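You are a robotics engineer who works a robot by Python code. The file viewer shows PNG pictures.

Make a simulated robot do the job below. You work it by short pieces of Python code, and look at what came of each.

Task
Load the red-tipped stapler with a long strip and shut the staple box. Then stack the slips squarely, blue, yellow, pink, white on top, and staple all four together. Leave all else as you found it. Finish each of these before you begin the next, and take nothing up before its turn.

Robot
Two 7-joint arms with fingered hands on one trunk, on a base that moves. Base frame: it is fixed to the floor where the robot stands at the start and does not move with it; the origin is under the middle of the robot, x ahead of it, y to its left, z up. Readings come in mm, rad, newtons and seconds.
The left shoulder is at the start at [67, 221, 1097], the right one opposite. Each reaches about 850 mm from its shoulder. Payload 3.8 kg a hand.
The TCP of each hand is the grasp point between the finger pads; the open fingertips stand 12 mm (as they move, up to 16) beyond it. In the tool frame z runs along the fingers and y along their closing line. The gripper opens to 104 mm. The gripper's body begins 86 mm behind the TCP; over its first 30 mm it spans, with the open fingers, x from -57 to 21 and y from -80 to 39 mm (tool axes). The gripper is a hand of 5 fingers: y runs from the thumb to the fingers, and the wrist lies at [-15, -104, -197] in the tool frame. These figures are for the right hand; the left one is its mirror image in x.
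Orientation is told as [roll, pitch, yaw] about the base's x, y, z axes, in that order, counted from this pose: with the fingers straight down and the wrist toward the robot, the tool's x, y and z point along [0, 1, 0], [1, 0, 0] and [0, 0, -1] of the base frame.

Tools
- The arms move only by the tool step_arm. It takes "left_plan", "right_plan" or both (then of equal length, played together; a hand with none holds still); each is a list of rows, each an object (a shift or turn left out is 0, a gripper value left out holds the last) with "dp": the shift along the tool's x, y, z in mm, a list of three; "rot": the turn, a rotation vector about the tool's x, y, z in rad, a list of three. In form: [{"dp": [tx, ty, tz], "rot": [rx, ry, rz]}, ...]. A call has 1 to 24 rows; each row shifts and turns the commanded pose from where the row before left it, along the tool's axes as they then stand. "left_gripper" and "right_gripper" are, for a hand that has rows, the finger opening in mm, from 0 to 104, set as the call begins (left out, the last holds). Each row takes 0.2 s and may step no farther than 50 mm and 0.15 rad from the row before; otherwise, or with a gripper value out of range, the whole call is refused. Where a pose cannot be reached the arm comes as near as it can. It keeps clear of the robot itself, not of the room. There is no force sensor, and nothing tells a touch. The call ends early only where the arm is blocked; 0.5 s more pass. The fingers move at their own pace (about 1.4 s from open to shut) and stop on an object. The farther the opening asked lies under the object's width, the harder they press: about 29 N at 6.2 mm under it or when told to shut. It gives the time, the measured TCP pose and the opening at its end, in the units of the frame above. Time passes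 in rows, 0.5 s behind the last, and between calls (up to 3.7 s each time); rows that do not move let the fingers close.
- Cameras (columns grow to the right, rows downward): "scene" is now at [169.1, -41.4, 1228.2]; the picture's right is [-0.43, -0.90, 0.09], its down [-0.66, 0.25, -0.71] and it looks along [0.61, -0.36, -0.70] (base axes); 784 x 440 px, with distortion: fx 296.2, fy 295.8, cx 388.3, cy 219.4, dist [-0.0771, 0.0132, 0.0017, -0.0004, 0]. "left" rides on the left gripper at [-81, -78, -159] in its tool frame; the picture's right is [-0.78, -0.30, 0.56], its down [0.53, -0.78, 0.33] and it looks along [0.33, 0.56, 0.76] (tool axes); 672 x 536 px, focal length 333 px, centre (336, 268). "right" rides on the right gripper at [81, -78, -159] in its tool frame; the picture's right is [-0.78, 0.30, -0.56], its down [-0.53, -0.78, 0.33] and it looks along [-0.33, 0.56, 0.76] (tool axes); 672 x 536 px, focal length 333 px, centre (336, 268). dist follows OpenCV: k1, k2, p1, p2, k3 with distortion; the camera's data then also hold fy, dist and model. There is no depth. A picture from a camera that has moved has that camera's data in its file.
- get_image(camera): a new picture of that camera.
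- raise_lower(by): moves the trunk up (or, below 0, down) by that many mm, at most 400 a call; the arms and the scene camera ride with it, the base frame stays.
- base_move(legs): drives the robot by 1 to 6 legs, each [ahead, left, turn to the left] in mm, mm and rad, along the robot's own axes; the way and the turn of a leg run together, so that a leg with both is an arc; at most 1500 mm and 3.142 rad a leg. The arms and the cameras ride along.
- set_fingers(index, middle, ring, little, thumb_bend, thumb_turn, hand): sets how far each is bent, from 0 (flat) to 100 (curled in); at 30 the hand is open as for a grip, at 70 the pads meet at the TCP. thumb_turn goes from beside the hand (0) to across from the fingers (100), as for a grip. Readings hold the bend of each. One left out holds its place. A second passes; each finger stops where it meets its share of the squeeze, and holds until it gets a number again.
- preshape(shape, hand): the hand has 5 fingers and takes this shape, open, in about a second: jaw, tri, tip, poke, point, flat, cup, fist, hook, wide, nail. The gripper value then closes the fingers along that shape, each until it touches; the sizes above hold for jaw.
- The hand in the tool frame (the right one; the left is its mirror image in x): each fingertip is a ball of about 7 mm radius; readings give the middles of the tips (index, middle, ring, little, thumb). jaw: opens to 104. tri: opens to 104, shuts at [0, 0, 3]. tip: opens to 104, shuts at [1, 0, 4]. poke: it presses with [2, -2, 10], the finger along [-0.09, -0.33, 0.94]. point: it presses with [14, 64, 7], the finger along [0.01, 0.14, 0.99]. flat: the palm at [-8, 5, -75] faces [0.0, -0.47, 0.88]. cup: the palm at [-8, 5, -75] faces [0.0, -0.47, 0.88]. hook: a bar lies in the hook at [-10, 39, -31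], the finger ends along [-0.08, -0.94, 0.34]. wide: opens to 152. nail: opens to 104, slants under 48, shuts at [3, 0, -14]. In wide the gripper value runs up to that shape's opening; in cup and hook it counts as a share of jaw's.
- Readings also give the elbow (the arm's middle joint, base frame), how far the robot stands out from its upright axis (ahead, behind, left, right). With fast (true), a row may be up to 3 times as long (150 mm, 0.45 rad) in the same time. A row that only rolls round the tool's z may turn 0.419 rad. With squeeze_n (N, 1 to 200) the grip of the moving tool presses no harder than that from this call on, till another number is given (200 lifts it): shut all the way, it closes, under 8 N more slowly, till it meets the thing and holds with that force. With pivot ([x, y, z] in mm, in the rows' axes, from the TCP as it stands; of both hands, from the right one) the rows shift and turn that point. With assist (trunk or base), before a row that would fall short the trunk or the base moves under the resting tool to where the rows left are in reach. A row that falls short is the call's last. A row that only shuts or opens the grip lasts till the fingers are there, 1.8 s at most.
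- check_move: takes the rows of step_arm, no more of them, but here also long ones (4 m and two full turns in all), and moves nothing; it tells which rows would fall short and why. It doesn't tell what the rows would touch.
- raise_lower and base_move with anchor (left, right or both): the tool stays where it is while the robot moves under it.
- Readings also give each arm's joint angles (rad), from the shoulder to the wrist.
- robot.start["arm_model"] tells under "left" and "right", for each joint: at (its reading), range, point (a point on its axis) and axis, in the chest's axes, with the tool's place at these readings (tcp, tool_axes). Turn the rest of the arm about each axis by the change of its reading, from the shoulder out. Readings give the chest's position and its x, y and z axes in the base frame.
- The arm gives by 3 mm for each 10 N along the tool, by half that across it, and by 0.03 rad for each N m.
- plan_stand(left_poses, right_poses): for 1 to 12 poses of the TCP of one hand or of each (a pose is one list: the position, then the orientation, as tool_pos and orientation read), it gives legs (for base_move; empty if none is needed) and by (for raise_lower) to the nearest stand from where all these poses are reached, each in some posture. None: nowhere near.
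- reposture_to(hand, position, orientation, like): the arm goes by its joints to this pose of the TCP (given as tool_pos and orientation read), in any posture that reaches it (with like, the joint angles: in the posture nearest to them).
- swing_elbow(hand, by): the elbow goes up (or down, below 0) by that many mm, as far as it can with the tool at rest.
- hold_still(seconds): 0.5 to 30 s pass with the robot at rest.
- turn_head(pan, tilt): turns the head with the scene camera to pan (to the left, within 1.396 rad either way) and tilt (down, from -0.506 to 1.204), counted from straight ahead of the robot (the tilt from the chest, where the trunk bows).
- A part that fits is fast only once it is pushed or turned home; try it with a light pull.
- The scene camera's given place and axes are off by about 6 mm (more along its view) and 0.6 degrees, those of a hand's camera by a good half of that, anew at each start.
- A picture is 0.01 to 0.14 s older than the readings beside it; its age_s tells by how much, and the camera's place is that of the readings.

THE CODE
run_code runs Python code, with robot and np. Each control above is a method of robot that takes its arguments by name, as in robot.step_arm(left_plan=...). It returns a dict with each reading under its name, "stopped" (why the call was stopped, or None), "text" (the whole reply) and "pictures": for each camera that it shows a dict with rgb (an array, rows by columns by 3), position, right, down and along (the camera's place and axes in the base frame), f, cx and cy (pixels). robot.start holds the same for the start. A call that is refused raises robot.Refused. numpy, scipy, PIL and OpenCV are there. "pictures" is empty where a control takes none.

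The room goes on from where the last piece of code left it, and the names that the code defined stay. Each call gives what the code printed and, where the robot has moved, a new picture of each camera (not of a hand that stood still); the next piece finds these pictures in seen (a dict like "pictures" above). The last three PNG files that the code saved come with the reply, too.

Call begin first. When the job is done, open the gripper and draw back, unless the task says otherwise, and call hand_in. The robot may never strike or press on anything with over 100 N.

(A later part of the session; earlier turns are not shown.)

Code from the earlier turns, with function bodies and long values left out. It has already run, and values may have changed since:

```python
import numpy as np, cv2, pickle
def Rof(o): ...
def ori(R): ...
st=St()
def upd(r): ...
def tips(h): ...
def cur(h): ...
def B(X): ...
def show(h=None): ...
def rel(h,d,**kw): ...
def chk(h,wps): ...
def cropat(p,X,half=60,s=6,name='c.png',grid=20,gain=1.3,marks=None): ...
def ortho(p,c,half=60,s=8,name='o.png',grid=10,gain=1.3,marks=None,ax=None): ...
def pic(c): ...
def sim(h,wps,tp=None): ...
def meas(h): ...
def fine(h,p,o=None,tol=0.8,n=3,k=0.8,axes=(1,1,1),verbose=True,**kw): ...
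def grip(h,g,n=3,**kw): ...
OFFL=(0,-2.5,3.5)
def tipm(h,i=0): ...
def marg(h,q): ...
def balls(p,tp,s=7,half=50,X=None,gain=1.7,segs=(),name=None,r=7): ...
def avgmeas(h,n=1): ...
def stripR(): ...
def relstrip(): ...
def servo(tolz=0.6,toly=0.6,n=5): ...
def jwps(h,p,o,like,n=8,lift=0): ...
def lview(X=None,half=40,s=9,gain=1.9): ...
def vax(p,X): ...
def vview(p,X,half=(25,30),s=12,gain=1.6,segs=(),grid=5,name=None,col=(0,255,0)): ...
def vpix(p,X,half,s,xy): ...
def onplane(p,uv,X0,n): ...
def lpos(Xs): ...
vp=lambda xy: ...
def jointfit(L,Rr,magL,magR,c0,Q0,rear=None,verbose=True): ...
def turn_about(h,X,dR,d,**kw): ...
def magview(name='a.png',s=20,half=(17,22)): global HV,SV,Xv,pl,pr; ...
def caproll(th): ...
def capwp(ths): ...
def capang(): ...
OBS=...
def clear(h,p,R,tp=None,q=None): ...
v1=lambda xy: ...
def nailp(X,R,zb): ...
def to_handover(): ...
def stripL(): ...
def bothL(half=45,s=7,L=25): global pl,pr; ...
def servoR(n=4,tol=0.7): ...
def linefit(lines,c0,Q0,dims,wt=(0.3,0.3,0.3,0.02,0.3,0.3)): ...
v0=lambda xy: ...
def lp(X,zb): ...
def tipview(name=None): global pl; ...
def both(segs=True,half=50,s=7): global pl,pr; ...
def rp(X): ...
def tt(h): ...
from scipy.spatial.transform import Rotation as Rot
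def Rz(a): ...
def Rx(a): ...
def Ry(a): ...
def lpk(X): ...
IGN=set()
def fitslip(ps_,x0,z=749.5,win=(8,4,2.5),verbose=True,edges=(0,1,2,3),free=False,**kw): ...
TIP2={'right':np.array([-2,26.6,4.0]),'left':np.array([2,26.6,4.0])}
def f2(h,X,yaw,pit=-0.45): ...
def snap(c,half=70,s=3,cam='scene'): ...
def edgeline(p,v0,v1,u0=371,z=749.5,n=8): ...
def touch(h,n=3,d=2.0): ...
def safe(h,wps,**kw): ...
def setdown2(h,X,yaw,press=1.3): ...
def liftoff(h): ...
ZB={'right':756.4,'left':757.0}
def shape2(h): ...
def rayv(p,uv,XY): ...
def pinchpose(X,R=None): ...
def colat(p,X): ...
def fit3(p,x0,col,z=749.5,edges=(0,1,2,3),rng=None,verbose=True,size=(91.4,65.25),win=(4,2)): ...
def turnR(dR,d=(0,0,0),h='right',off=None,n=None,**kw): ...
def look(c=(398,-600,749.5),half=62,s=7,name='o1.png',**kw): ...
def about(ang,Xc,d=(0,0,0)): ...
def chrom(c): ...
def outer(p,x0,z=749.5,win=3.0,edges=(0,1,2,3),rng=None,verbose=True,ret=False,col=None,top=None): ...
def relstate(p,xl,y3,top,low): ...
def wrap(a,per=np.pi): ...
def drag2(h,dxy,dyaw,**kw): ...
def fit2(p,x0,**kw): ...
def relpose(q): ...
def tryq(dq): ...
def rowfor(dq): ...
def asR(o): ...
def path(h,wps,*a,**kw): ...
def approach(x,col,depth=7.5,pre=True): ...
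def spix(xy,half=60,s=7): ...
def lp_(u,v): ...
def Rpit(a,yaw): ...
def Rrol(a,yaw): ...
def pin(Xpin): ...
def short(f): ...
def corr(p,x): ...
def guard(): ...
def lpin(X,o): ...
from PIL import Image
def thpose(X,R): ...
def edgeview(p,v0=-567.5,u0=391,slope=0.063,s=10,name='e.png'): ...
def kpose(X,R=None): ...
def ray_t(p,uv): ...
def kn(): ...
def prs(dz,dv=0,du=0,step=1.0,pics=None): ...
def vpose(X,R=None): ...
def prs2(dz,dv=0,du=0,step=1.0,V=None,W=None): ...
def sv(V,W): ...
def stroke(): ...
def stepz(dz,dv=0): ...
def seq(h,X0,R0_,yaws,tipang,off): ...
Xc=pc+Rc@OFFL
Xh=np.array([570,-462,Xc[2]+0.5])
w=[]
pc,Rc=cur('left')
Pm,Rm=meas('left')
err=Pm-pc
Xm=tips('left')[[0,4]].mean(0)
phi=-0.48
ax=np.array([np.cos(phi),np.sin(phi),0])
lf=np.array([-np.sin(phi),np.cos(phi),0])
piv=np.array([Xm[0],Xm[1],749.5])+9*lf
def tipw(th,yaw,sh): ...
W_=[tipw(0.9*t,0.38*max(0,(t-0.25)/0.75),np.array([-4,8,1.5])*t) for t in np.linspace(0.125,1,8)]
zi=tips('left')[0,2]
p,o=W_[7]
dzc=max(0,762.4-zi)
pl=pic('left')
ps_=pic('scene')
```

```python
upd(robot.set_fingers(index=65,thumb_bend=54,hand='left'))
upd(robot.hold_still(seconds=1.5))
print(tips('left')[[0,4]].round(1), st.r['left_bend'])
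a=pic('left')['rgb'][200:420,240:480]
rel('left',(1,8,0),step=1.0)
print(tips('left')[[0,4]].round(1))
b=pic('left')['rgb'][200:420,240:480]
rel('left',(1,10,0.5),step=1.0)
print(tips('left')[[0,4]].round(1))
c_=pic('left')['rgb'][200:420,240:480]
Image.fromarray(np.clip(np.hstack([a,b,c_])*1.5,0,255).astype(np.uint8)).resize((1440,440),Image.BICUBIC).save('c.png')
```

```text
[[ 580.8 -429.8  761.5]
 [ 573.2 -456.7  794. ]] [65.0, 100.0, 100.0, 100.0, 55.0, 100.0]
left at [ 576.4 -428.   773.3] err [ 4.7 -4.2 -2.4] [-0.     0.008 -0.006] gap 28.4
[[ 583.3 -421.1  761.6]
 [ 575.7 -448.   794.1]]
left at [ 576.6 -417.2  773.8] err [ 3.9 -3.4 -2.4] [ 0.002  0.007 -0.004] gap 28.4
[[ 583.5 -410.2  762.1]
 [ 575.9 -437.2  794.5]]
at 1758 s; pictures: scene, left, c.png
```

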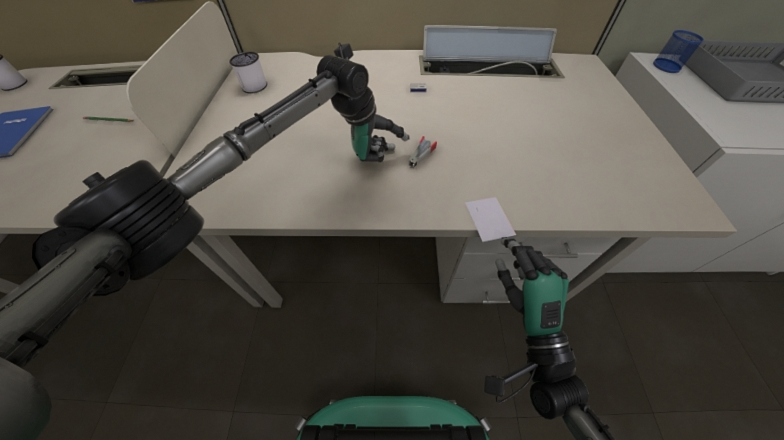

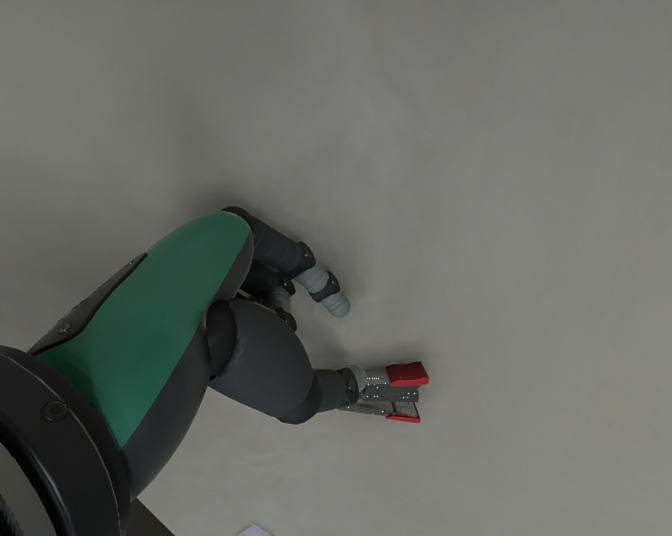

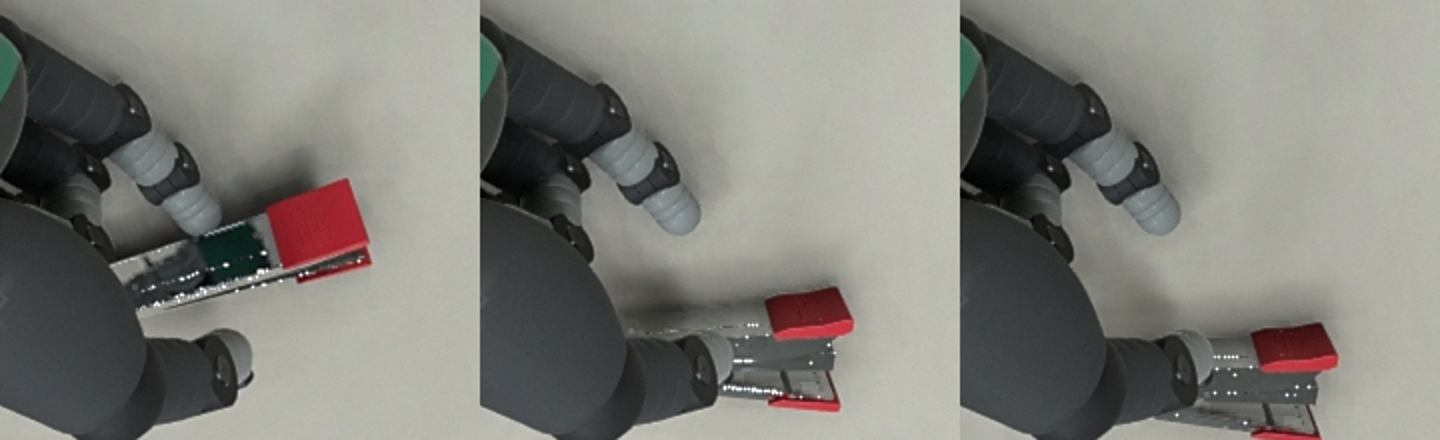

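```python
rel('left',(0,8,25),step=6)
rel('left',(0,0,40),step=12,squeeze_n=200)
pl=pic('left')
ortho(pl,(575,-460,768.0),half=65,s=8,name='o1.png',grid=10,gain=1.5)
print(pl['position'])
```

```text
left at [ 577.  -409.4  798.9] err [ 4.4 -3.6 -2.3] [ 0.002  0.008 -0.004] gap 28.4
left at [ 576.3 -410.5  838.8] err [ 3.6 -4.7 -2.4] [ 0.002  0.009 -0.004] gap 28.4
[ 611.942 -322.033 1011.035]
at 1760 s; pictures: scene, left, o1.png
```

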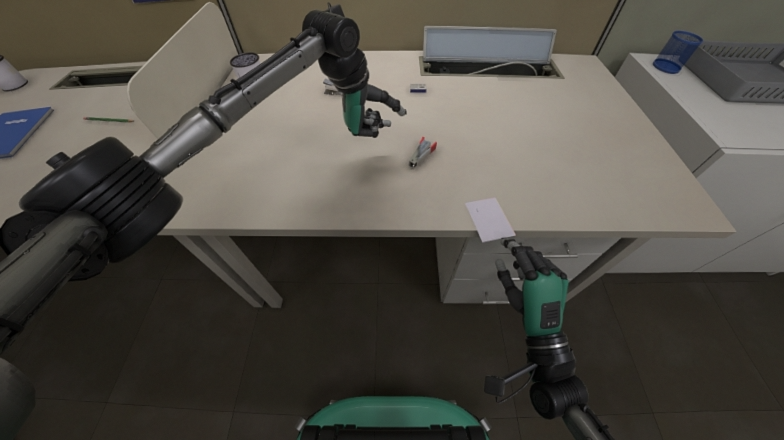

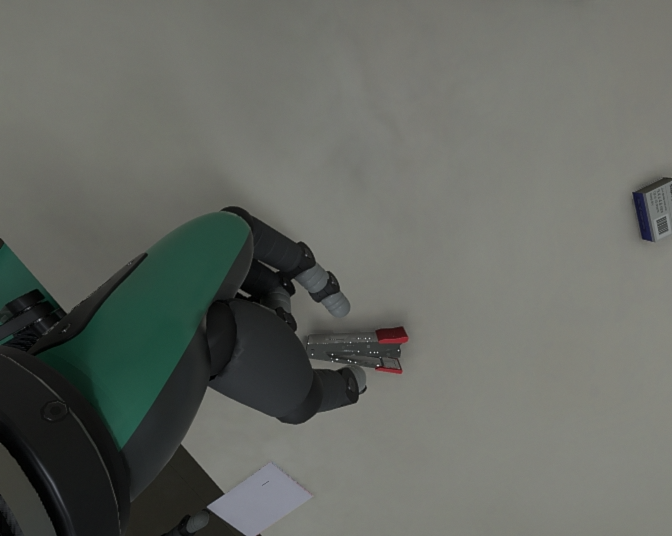

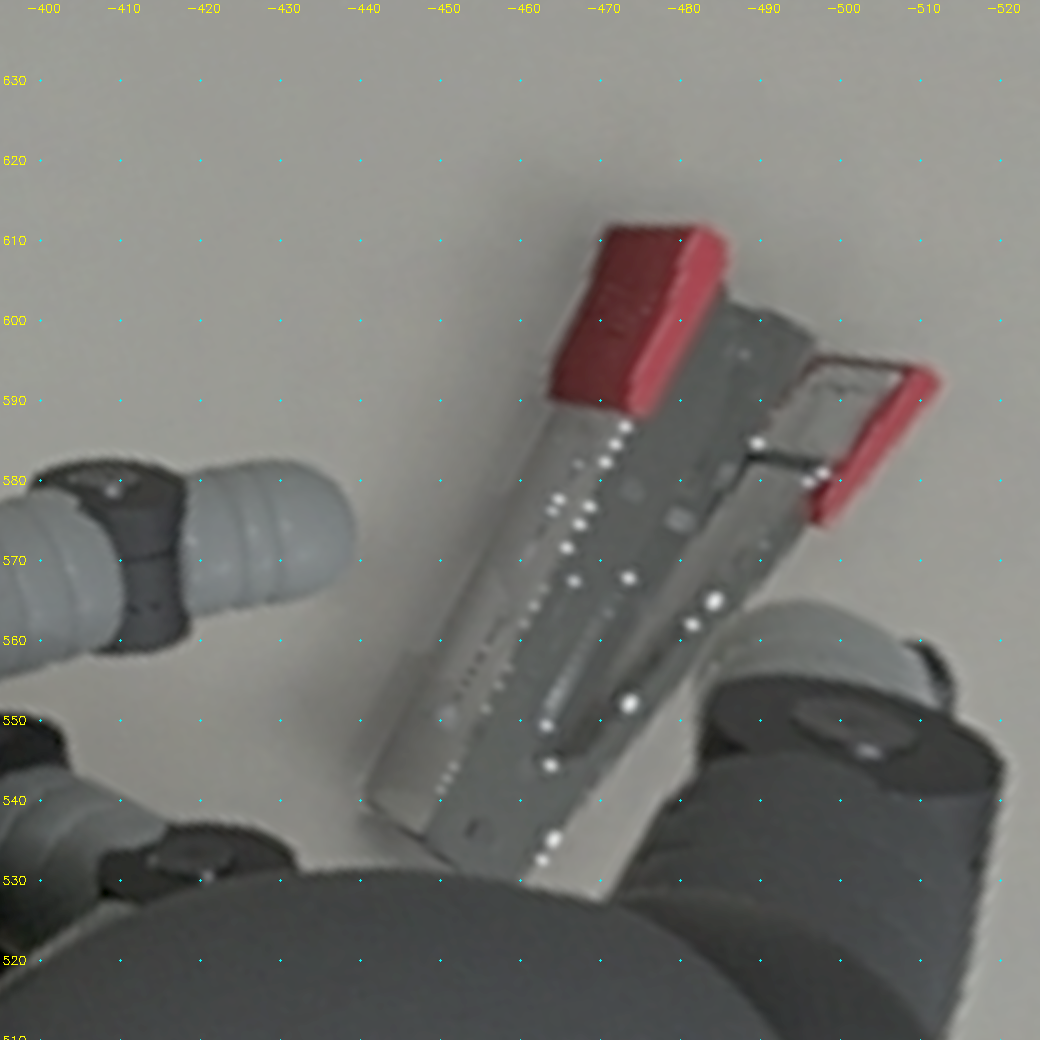

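```python
OBS['red']=((528,-514,750),(613,-448,769))
upd(robot.preshape(shape='tip',hand='left')); grip('left',44,n=2,squeeze_n=200)
for yaw0,roll,pit in ((-2.136,0,0),(-2.136,0.3,0),(-2.136,-0.3,0),(1.006,-0.35,0),(1.006,-0.5,0.15)):
    w=[lpin([560,-450,850],[roll/2,0.3,0.3]) ,lpin([555,-467,840],[roll,pit,yaw0/2]),lpin([555,-467,820],[roll,pit,yaw0]),lpin([555,-467,762],[roll,pit,yaw0]),lpin([562,-435,762],[roll,pit,yaw0+0.59])]
    print(yaw0,roll,sim('left',w[:4]),sim('left',w)); print(chk('left',w)[:170])
```

```text
left gap 44.4 idx [-0.4, 29.0, 3.5] thumb [0.0, -30.9, 2.8] pos [ 576.5 -410.2  839.4]
-2.136 0 (69.6, 3.1, 219.4, array([ 1.55, -0.26, -1.24,  0.06,  1.79, -1.52, -1.88])) (69.6, 3.1, 219.4, array([ 1.54, -0.18, -1.31,  0.09,  1.9 , -1.23, -1.46]))
left hand would fall short: row 5, 6, 7, 8 (row 5: the arm is stretched; short by 3.0 mm and 0.175 rad; the last pose is in reach with the trunk moved by -150.0 mm; with 
-2.136 0.3 (18.7, 3.0, 208.2, array([ 1.46, -0.03, -1.26,  0.48,  1.85, -1.27, -1.91])) (28.9, 3.0, 208.2, array([ 1.54, -0.21, -1.28,  0.06,  1.86, -1.09, -1.62]))
left hand would fall short: row 2, 6, 7, 8 (row 2: the arm is stretched; short by 14.0 mm and 0.489 rad; another posture of the arm reaches the last pose; with assist the
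-2.136 -0.3 (116.2, 3.2, 219.5, array([ 1.57, -0.26, -1.4 ,  0.09,  1.94, -1.69, -1.68])) (116.2, 3.2, 219.5, array([ 1.54, -0.16, -1.46,  0.09,  2.14, -1.43, -1.31]))
left hand would fall short: row 4, 5, 6, 7, 8 (row 4: the arm is stretched; short by 2.0 mm and 0.122 rad; the last pose is in reach with the trunk moved by -150.0 mm; wi
1.006 -0.35 (0.0, 3.2, 155.9, array([ 1.44, -0.08, -1.53,  0.94,  0.53, -1.5 ,  2.24])) (11.6, 3.2, 155.9, array([ 1.49, -0.37, -1.57,  0.39,  0.7 , -1.61,  2.53]))
left hand would fall short: row 6 (row 6: joint 2 at its end (1 is at the shoulder); short by 8.0 mm and 0.175 rad; the last pose is in reach with the trunk moved by -150
1.006 -0.5 (0.0, -1.4, 169.7, array([ 1.38,  0.07, -1.45,  1.14,  0.5 , -1.4 ,  2.36])) (0.0, -1.4, 162.5, array([ 1.39, -0.2 , -1.38,  0.72,  0.48, -1.64,  2.71]))
every row is in reach
left fingertips at the last pose, as now bent (base frame): [[658.0, -229.0, 755.0], [635.0, -264.0, 801.0], [619.0, -272.0, 801.0], [608.0, -277.0,
at 1763 s; pictures: scene, left
```

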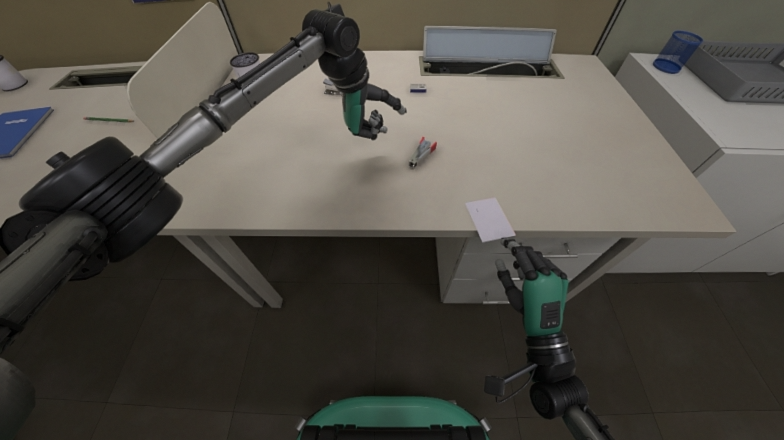

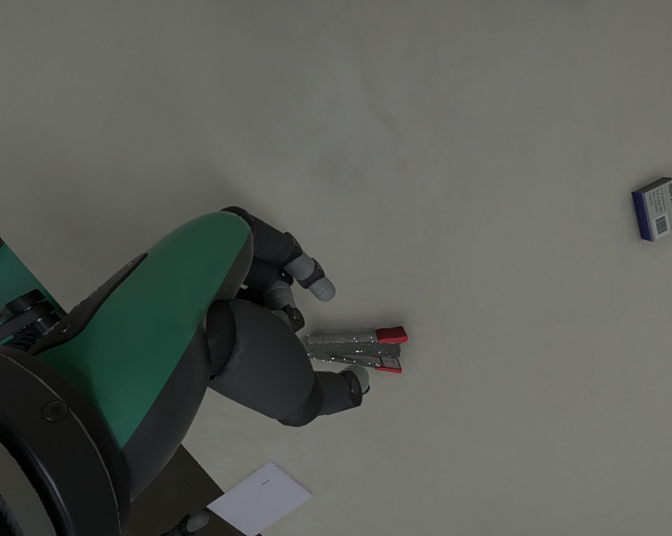

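```python
IGN.add('red')
oR=[-0.52,0,1.006]
w=[lpin([555,-467,830],oR),lpin([555,-467,762],oR),lpin([562,-435,762],[-0.52,0,1.596])]
print(sim('left',w)); t_=chk('left',w); print(t_[:200])
assert t_.startswith('every')
safe('left',[w[0],lpin([555,-467,790],oR)])
p,o=lpin([555,-467,782],oR); fine('left',p,o,n=2)
print(tips('left')[[0,4]].round(1))
pl=pic('left')
ortho(pl,(565,-470,767.0),half=55,s=8,name='o1.png',grid=10,gain=1.5)
```

```text
(0.1, 3.3, 134.9, array([ 1.44, -0.37, -1.55,  0.45,  0.54, -1.61,  2.68]))
every row is in reach
left fingertips at the last pose, as now bent (base frame): [[658.0, -228.0, 759.0], [636.0, -270.0, 800.0], [620.0, -278.0, 800.0], [609.0, -283.0, 799.0], [675.0, -285.0, 760.0
left at [ 556.7 -468.2  790.4] err [ 1.8 -4.3 -2.6] [ 0.002  0.009 -0.001] gap 44.4
left at [ 557.2 -469.   783.3] err [ 2.3 -5.  -1.7] [ 0.002  0.009 -0.001] gap 44.4
left at [ 555.5 -463.7  785.1] err [ 3.6 -3.3 -1.1] [ 0.     0.012 -0.   ] gap 44.4
left at [ 555.2 -464.1  783.4] err [ 4.  -3.3 -2.9] [ 0.     0.012 -0.   ] gap 44.4
left fine [ 554.9 -463.2  783.7] err [ 0.   0.8 -1.4] [-0.     0.013 -0.001] it 2 cmd [ 551.1 -460.9  786.3]
[[ 572.4 -440.8  780.4]
 [ 539.8 -491.   781.1]]
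at 1767 s; pictures: scene, left, o1.png
```

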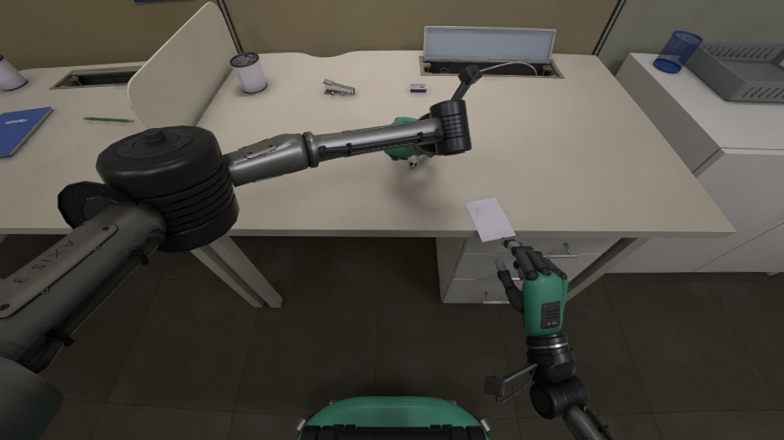

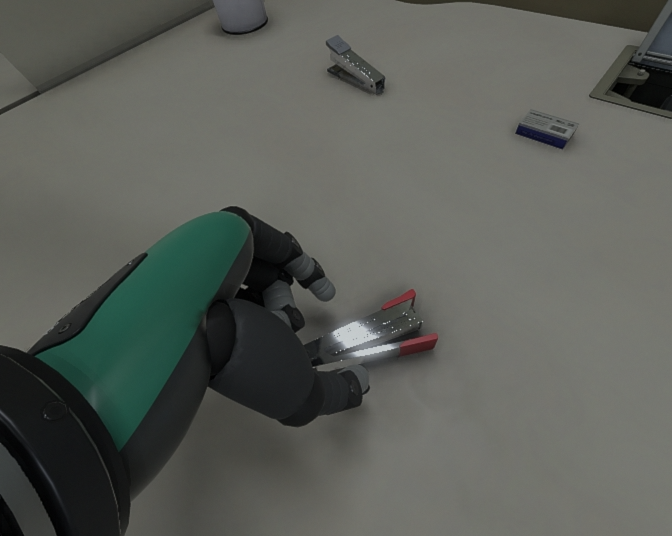

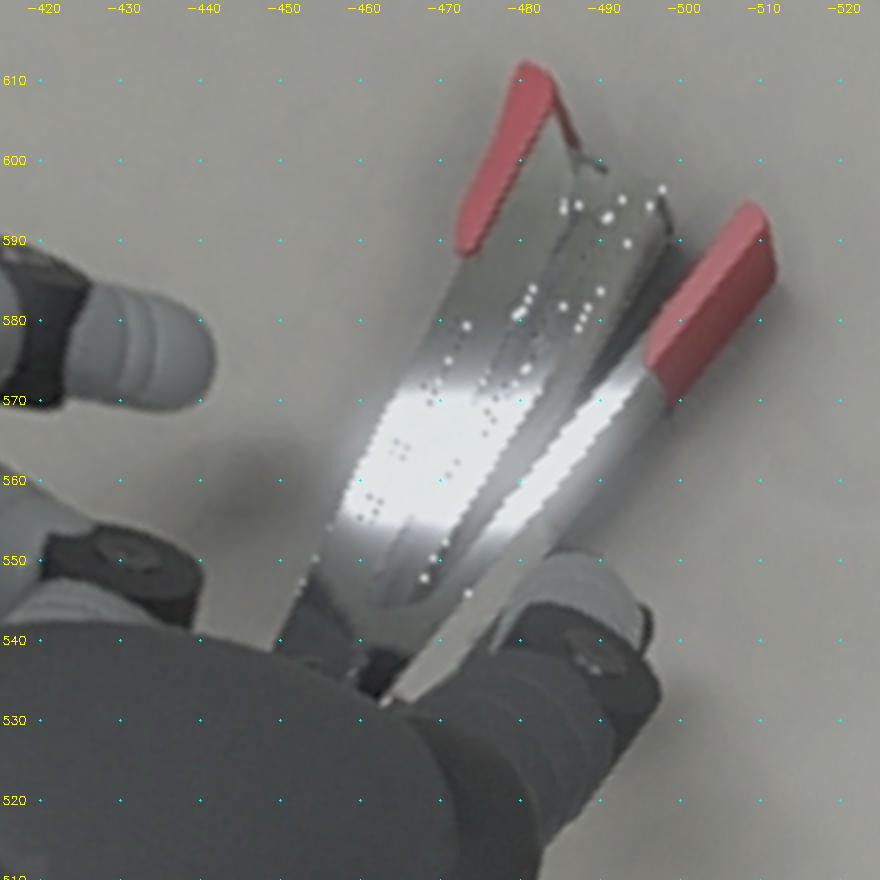

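```python
rel('left',(0,0,-14),step=4,quiet=True)
zi=tips('left')[[0,4],2].min()
rel('left',(0,0,761.8-zi),step=2)
print(tips('left')[[0,4]].round(1))
grip('left',30,n=2,squeeze_n=4)
grip('left',0,n=4,squeeze_n=4)
print(tips('left')[[0,4]].round(1))
Xm=tips('left')[[0,4]].mean(0)
pc,Rc=cur('left'); Xc=pc+Rc@OFFL
d_=np.array([562.3-555.1,-434.7+467,0.5])
w=[]
for t in np.linspace(0.125,1,8):
    R_=Rz(0.59*t)@Rc; w.append((Xc+d_*t-R_@OFFL,ori(R_)))
t_=chk('left',w); print(t_[:160])
if t_.startswith('every'):
    path('left',w,step=4)
print(tips('left')[[0,4]].round(1))
pl=pic('left')
ortho(pl,(575,-440,767.0),half=55,s=8,name='o1.png',grid=10,gain=1.5)
```

```text
left at [ 554.5 -464.9  769.9] err [ 3.4 -4.  -2.4] [ 0.     0.012 -0.   ] gap 44.4
left at [ 554.7 -465.3  766. ] err [ 3.6 -4.4 -1.2] [ 0.001  0.011 -0.002] gap 44.4
[[ 572.  -441.9  763. ]
 [ 539.3 -492.1  763.7]]
left gap 32.0 idx [-1.6, 21.6, 3.8] thumb [-0.5, -23.0, 2.5] pos [ 554.7 -465.1  766. ]
left gap 16.8 idx [-0.8, 14.9, 3.5] thumb [-0.1, -15.7, 2.8] pos [ 554.5 -465.2  766.2]
[[ 564.5 -453.9  763.4]
 [ 547.3 -479.2  763.9]]
every row is in reach
left fingertips at the last pose, as now bent (base frame): [[659.0, -239.0, 763.0], [630.0, -269.0, 808.0], [613.0, -276.0, 808.0], [602.
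left at [ 559.3 -432.3  765.9] err [ 2.7 -3.1 -1.8] [-0.001  0.011 -0.006] gap 17.1
[[ 561.5 -417.4  763.2]
 [ 561.4 -449.4  763.6]]
at 1777 s; pictures: scene, left, o1.png
```

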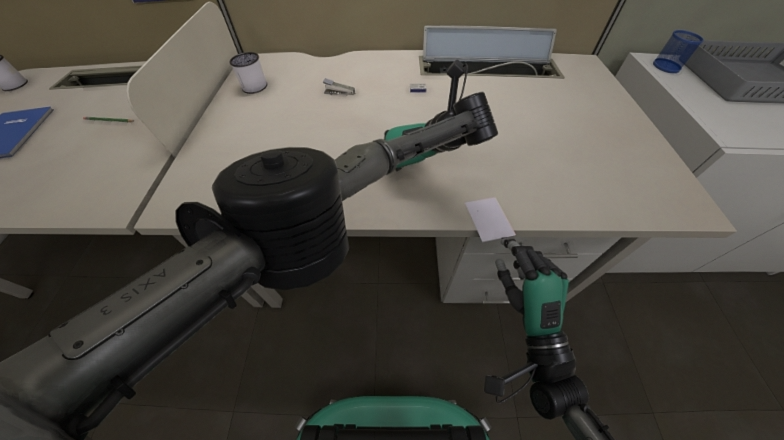

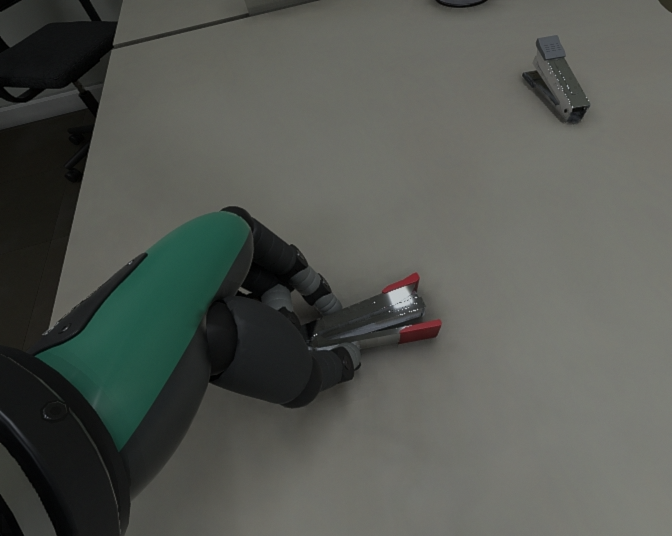

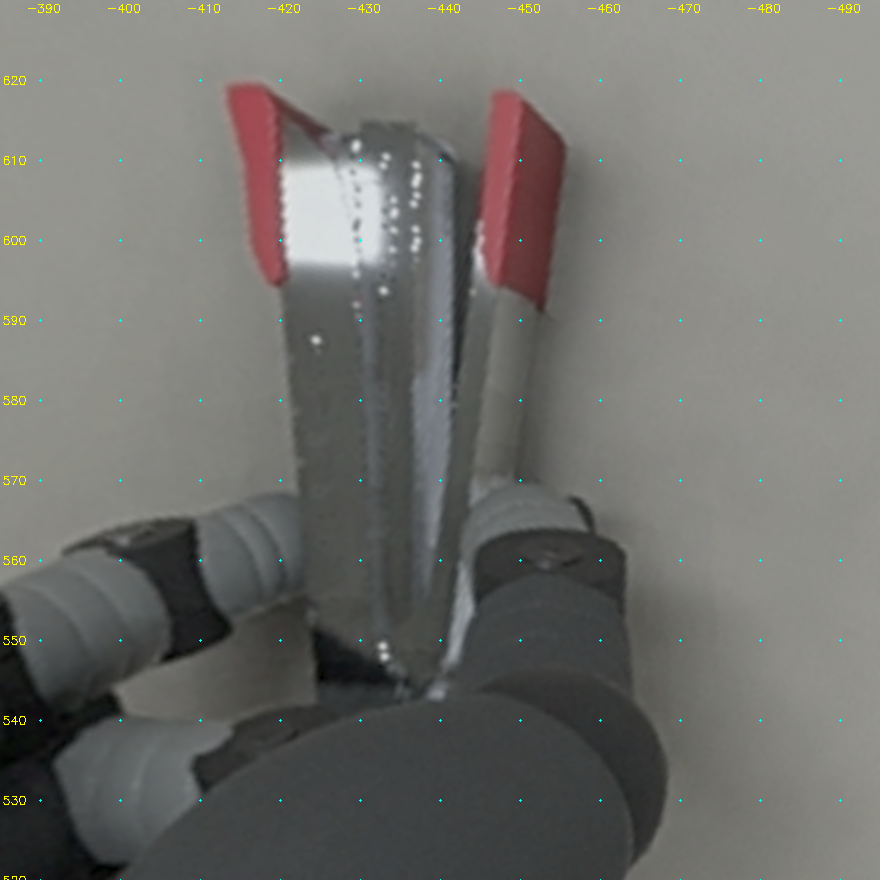

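```python
grip('left',26,n=3,squeeze_n=4)
grip('left',42,n=3,squeeze_n=4)
rel('left',(0,0,25),step=5,quiet=True)
pc,Rc=cur('left')
OBS['red']=((534,-452,750),(621,-412,769)); IGN.discard('red')
safe('left',[(pc+[-10,0,35],ori(Rz(-0.3)@Rc)),([500,-480,860],[-0.3,0,0.5]),([470,-520,860],[-0.1,-0.2,-0.4])])
rel('right',(-40,-70,0),step=15)
shape2('left')
print(ZB,TIP2)
pl=pic('left')
ortho(pl,(480,-520,750.0),half=160,s=3.5,name='o1.png',grid=20)
w=[f2('left',[410,-597,800],-1.0),f2('left',[410,-597,758],-1.0),f2('left',[465,-597,758],-1.0)]
print(sim('left',w), chk('left',w)[:60])
```

```text
left gap 25.2 idx [-0.5, 19.9, 3.9] thumb [0.0, -20.4, 2.8] pos [ 559.6 -432.3  766.2]
left gap 39.7 idx [-0.8, 26.3, 3.2] thumb [0.2, -29.1, 3.2] pos [ 559.6 -432.3  766.2]
left at [ 560.9 -431.9  791.3] err [ 4.2 -2.8 -1.4] [ 0.003  0.008 -0.007] gap 39.7
left at [ 473.7 -522.9  857.2] err [ 3.7 -2.9 -2.8] [ 0.001  0.007 -0.002] gap 39.7
right at [ 274.3 -675.4  756. ] err [0.7 0.9 1.6] [ 0.004  0.    -0.003] gap 33.8
left at [ 473.8 -522.9  857.7] err [ 3.8 -2.9 -2.4] [ 0.002  0.009 -0.002] gap 39.7
left gap 60.4 idx [-6.3, 37.3, 3.6] thumb [0.7, -37.7, 3.5] pos [ 473.8 -522.9  857.7]
left at [ 473.5 -522.   858.3] err [ 3.5 -2.  -1.7] [ 0.002  0.009 -0.002] gap 128.9
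[54.0, 55.0, 100.0, 96.0, 30.0, 1.0] [[-6.8, 27.2, 3.4], [11.5, 27.3, 3.7], [22.8, -9.6, -63.0], [29.8, -12.8, -59.3], [-108.8, -27.6, -80.0]]
{'right': 756.4, 'left': 757.0} {'right': array([-2. , 26.6,  4. ]), 'left': array([ 2. , 26.6,  4. ])}
(0.0, -3.4, 72.7, array([ 1.48,  0.28, -1.82,  1.45,  0.28, -0.25,  1.13])) every row is in reach
left fingertips at the last pose, as n
at 1796 s; pictures: scene, right, left, o1.png
```

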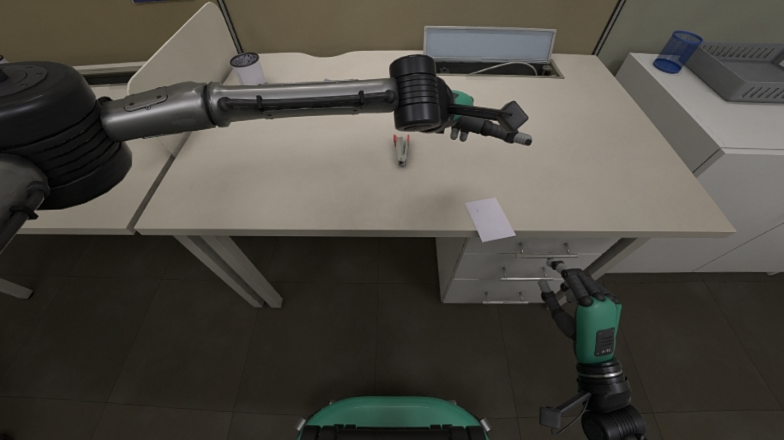

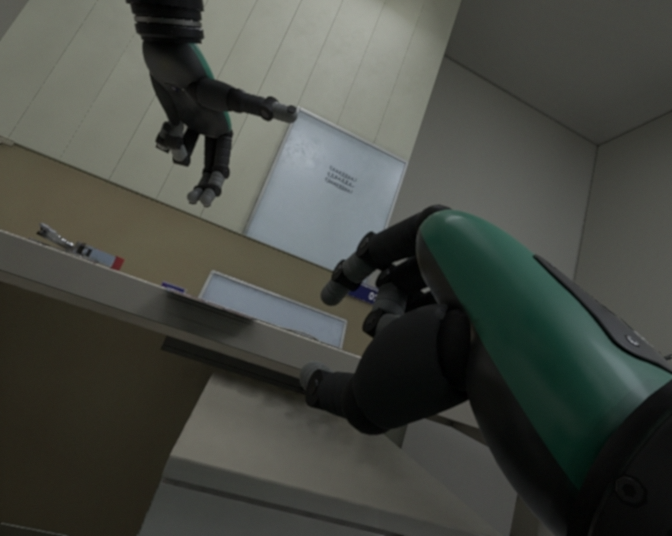

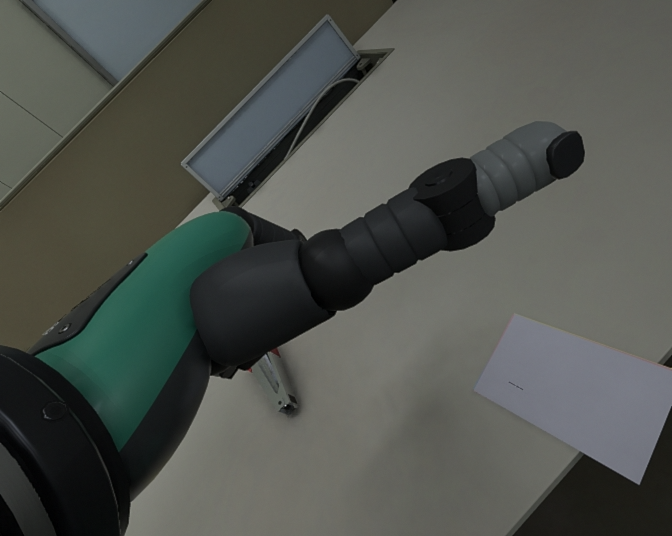

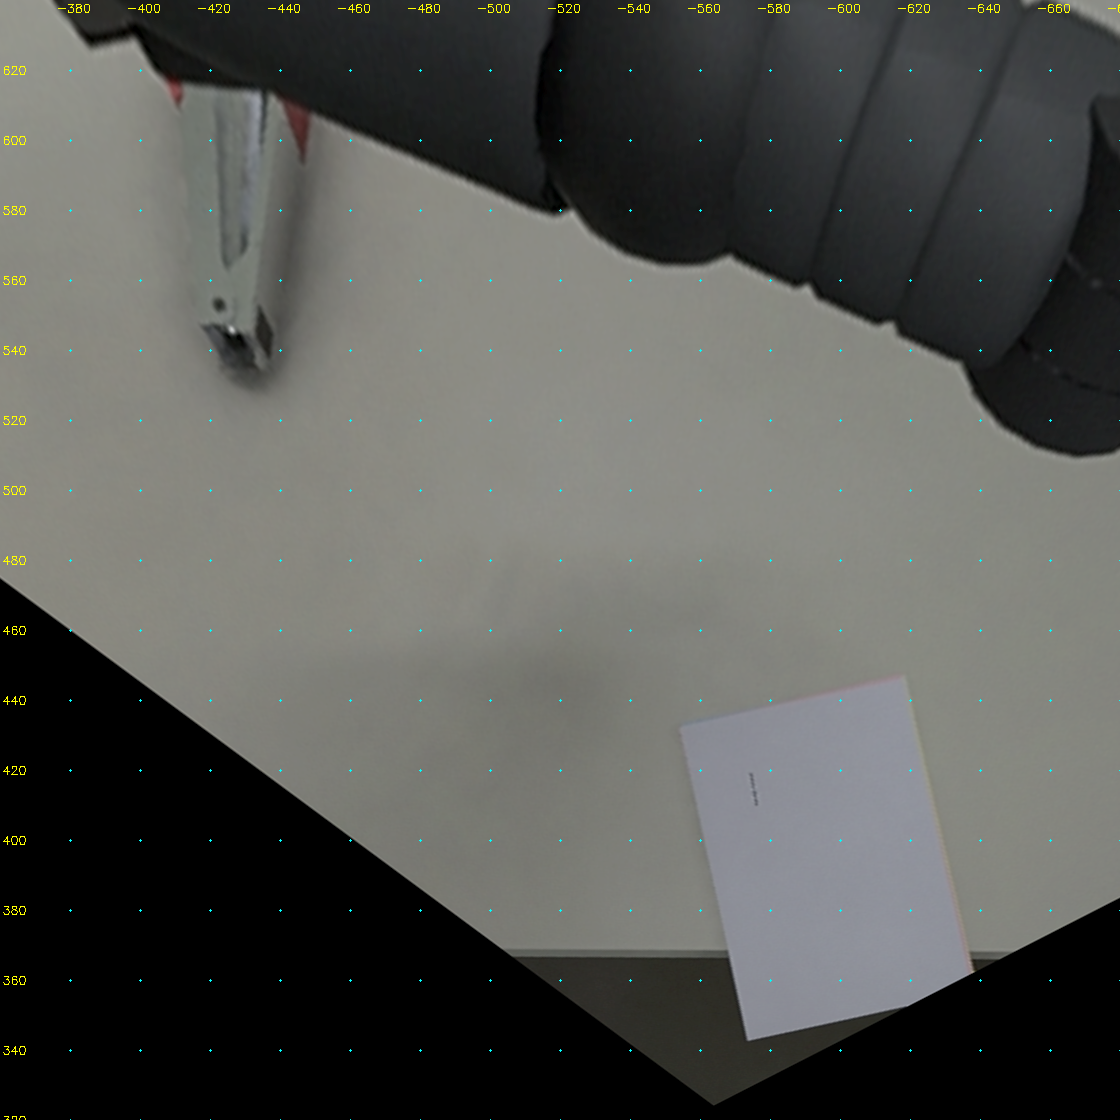

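```python
safe('left',[f2('left',[420,-597,820],-1.0)])
setdown2('left',np.array([408,-599.]),-1.0,press=0.7)
drag2('left',np.array([20,0.]),0.0)
print(tips('left')[[0,1]].round(1), st.r['left_bend'])
pl=pic('left'); ps_=pic('scene')
ortho(pl,(410,-597,750.0),half=75,s=6,name='o1.png',grid=10)
cropat(ps_,[410,-597,750],half=50,s=8,name='d.png',grid=0,gain=1.3)
```

```text
left at [ 408.9 -578.2  812.6] err [ 4.5 -1.7  0.6] [ 0.002  0.011 -0.002] gap 128.4
left at [ 396.3 -582.   773.9] err [ 3.9 -3.6  1.9] [ 0.002  0.009 -0.001] gap 128.4
left at [ 395.5 -580.5  754.4] err [ 3.1 -2.1  1.4] [ 0.003  0.01  -0.001] gap 128.4
left at [ 393.1 -579.6  752.9] err [ 3.3 -2.6  0.5] [ 0.003  0.01  -0.001] gap 128.4
left at [ 392.7 -578.1  753.3] err [ 3.2 -2.1  1. ] [ 0.003  0.01  -0.001] gap 128.4
left at [ 393.2 -579.1  750.6] err [ 3.7 -3.1  3.3] [-0.001  0.006 -0.002] gap 128.3
[[401.5, -604.7, 759.4], [417.1, -595.0, 759.0]] [54.0, 55.0]
left at [ 412.5 -579.7  749.7] err [ 3.  -3.7  2.4] [-0.002  0.005 -0.005] gap 128.3
[[420.7, -605.2, 758.5], [436.3, -595.6, 758.2]] [54.0, 55.0]
[[ 420.7 -605.2  758.5]
 [ 436.3 -595.6  758.2]] [54.0, 55.0, 100.0, 96.0, 33.0, 1.0]
at 1802 s; pictures: scene, left, o1.png, d.png
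```

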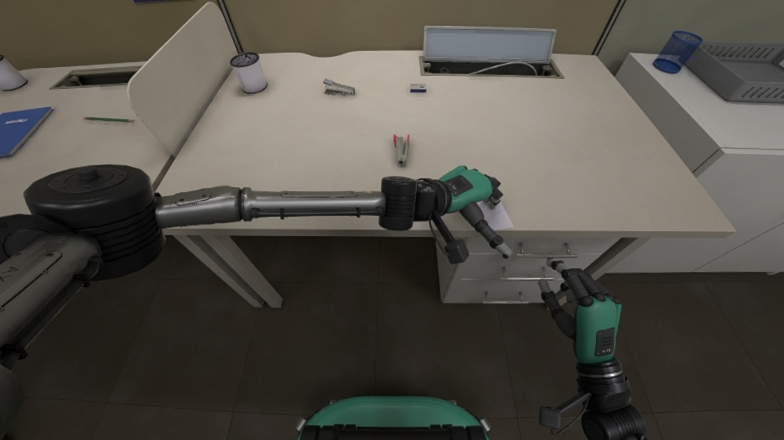

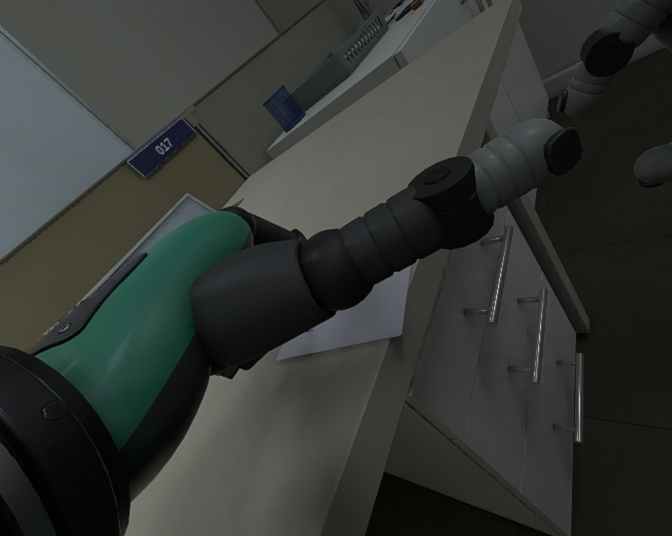

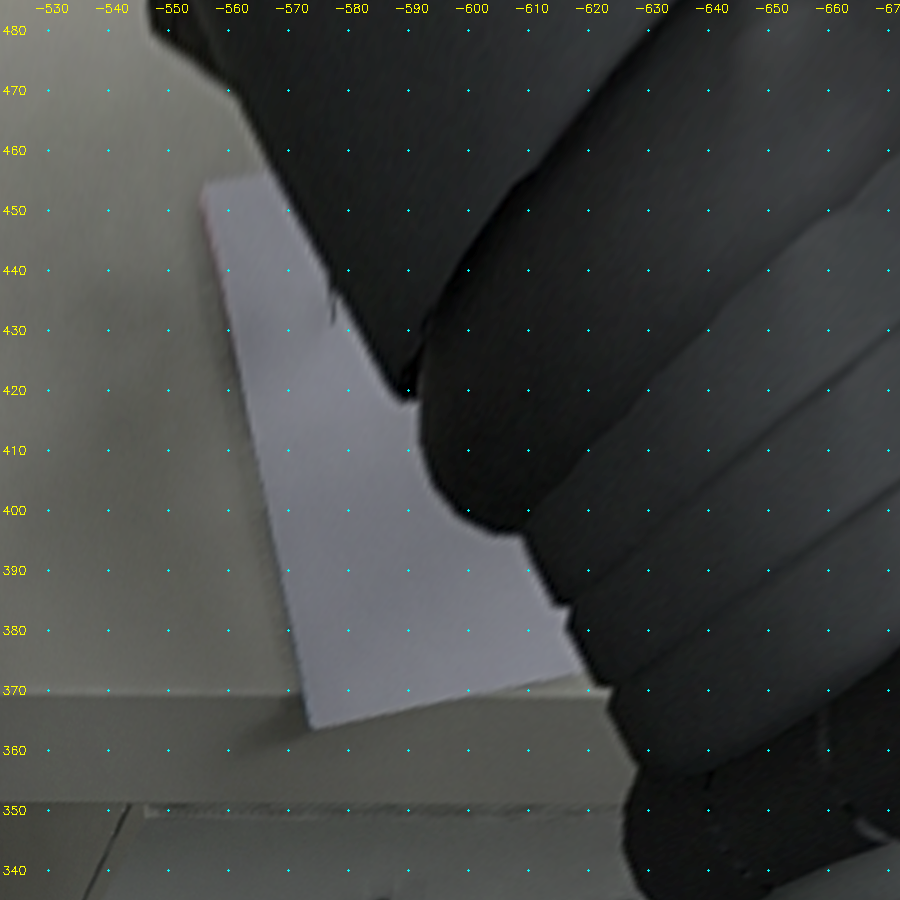

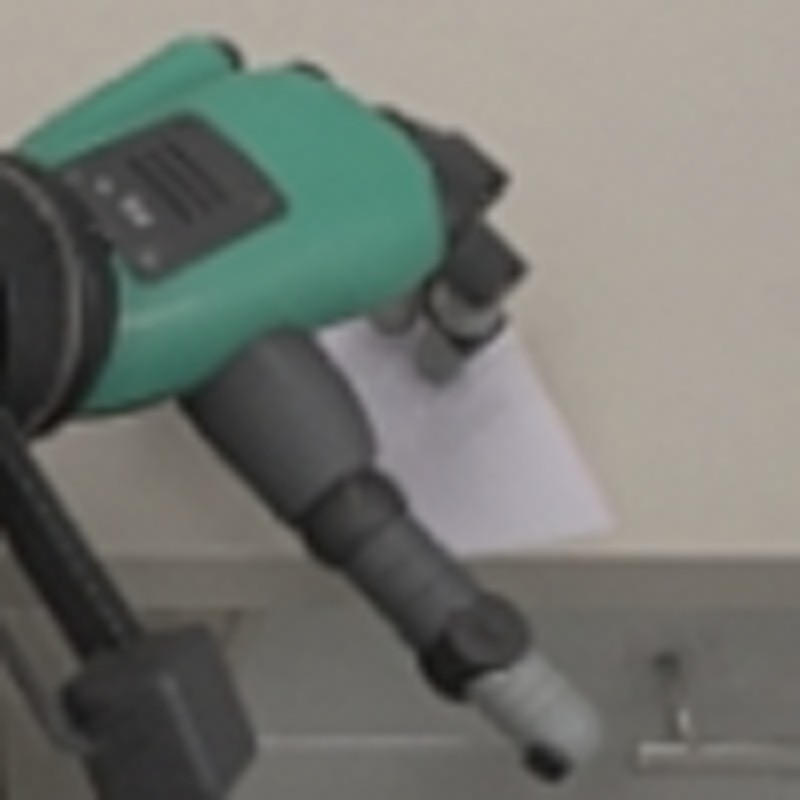

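```python
pc,Rc=cur('left'); print(sim('left',[(pc+[50,0,0],ori(Rc))]))
drag2('left',np.array([50,0.]),0.0)
liftoff('left')
rel('left',(0,0,40),step=10,squeeze_n=200)
OBS['blue']=((410,-645,745),(520,-550,753))
upd(robot.preshape(shape='tip',hand='left')); grip('left',40,n=2,squeeze_n=200)
safe('left',[([480,-530,830],[-0.2,-0.1,-0.4]),([485,-520,805],[-0.3,0,-0.05])])
pl=pic('left'); pl['rgb']=np.mean([pl['rgb']]+[pic('left')['rgb'] for i in range(3)],0).astype(np.uint8)
ortho(pl,(465,-597,750.3),half=62,s=9,name='o1.png',grid=10,gain=1.5)
```

```text
(0.0, -5.9, 73.4, array([ 1.47,  0.26, -1.81,  1.4 ,  0.36, -0.22,  1.05]))
left at [ 461.8 -579.8  748.2] err [ 2.3 -3.8  0.9] [-0.005  0.002 -0.004] gap 128.3
[[470.0, -605.3, 757.1], [485.7, -596.6, 756.2]] [54.0, 54.0]
left at [ 463.1 -579.5  748.9] err [ 3.6 -3.5  0.1] [-0.002  0.004 -0.002] gap 128.3
left at [ 463.1 -579.5  749.2] err [ 3.6 -3.5 -1.1] [ 0.     0.007 -0.004] gap 128.3
left at [ 462.5 -578.7  750.3] err [ 3.  -2.7 -1.5] [ 0.002  0.009 -0.   ] gap 128.3
left at [ 462.3 -577.6  762.1] err [ 2.8 -1.6 -1.7] [ 0.003  0.012 -0.001] gap 128.3
left at [ 464.4 -580.8  802.5] err [ 4.9 -4.8 -1.3] [ 0.004  0.01  -0.   ] gap 128.8
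left gap 37.6 idx [0.0, 27.6, 3.8] thumb [0.2, -28.3, 3.2] pos [ 464.4 -580.9  802.3]
left at [ 489.2 -524.4  801.5] err [ 4.2 -4.4 -3.5] [ 0.006  0.008 -0.009] gap 37.6
at 1814 s; pictures: scene, left, o1.png
```

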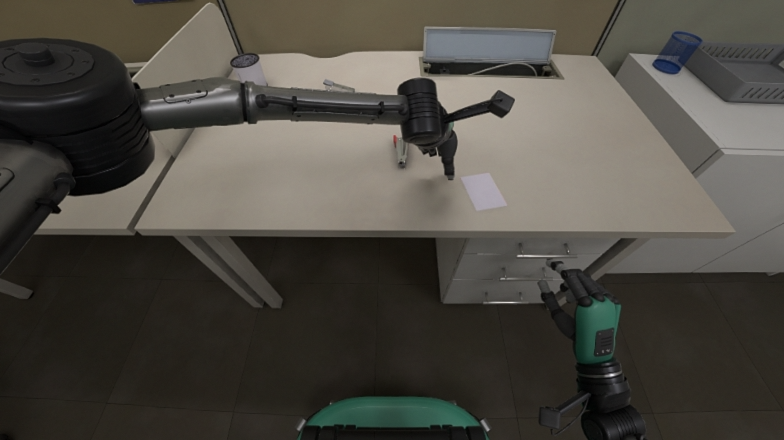

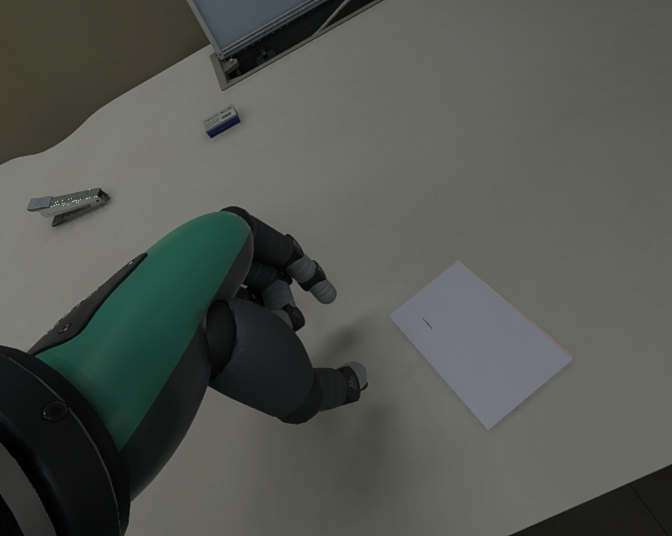

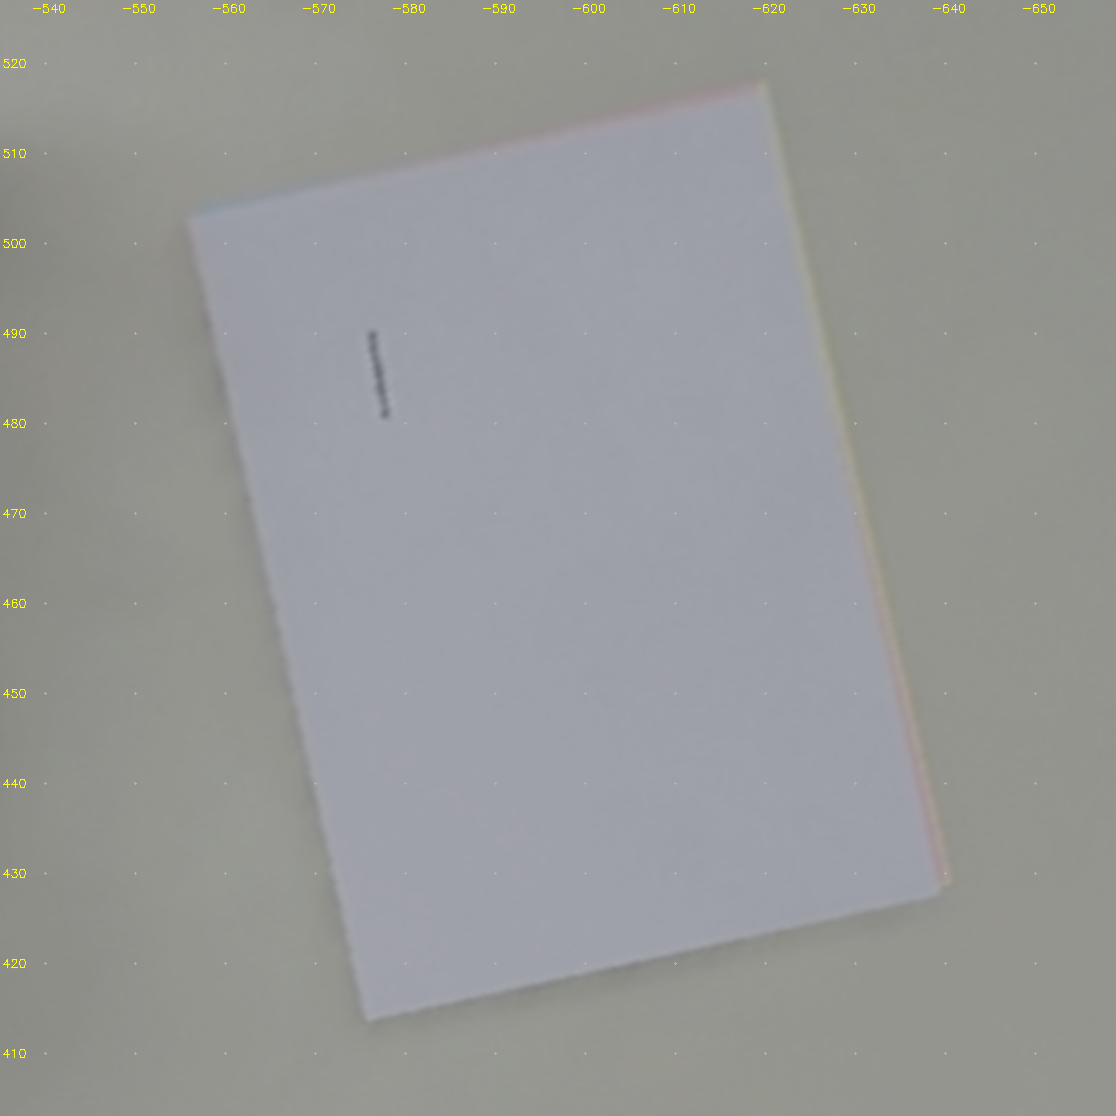

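```python
safe('left',[([500,-470,870],[-0.3,0,0]),([560,-360,880],[-0.3,-0.1,0])])
pl=pic('left')
ortho(pl,(578,-434,767.0),half=60,s=6,name='a.png',grid=10,gain=1.5)
Image.fromarray(np.clip(pl['rgb']*1.5,0,255).astype(np.uint8)).save('l.png')
w=[([440,-280,920],[-0.2,-0.2,-0.1]),([300,-200,930],[0,-0.3,-0.2])]
print(sim('left',w),chk('left',w)[:80])
safe('left',w)
upd(robot.preshape(shape='jaw',hand='left')); grip('left',100,n=2,squeeze_n=200)
rel('right',(-50,0,30),step=15,squeeze_n=200)
upd(robot.preshape(shape='jaw',hand='right')); grip('right',100,n=2,squeeze_n=200)
upd(robot.hold_still(seconds=3))
ps_=pic('scene')
s0=robot.start['pictures']['scene']['rgb']
Image.fromarray(np.vstack([s0,ps_['rgb']])).resize((1176,1320),Image.BICUBIC).save('s.png')
show('left'); show('right')
```

```text
left at [ 566.  -362.   875.6] err [ 6.  -2.  -4.4] [ 0.003  0.013 -0.008] gap 37.6
(53.6, 117.9, 387.2, array([ 2.44,  1.63, -2.14,  2.48,  1.19, -0.97,  0.73])) left hand would fall short: row 2 (row 2: joint 4 at its end (1 is at the should
NOT MOVED left ikerr 53.6 clear 117.9 gap 387.2 [ 2.44  1.63 -2.14  2.48  1.19 -0.97  0.73]
Traceback (most recent call last):
  File "code388", line 7, in <module>
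    safe('left',w)
    ~~~~^^^^^^^^^^
  File "code254", line 4, in safe
    if np.linalg.norm(cur(h)[0]-np.array(wps[-1][0]))>1: raise RuntimeError('safe refused')
                                                         ^^^^^^^^^^^^^^^^^^^^^^^^^^^^^^^^^^
RuntimeError: safe refused
at 1816 s; pictures: scene, left, a.png, l.png
```

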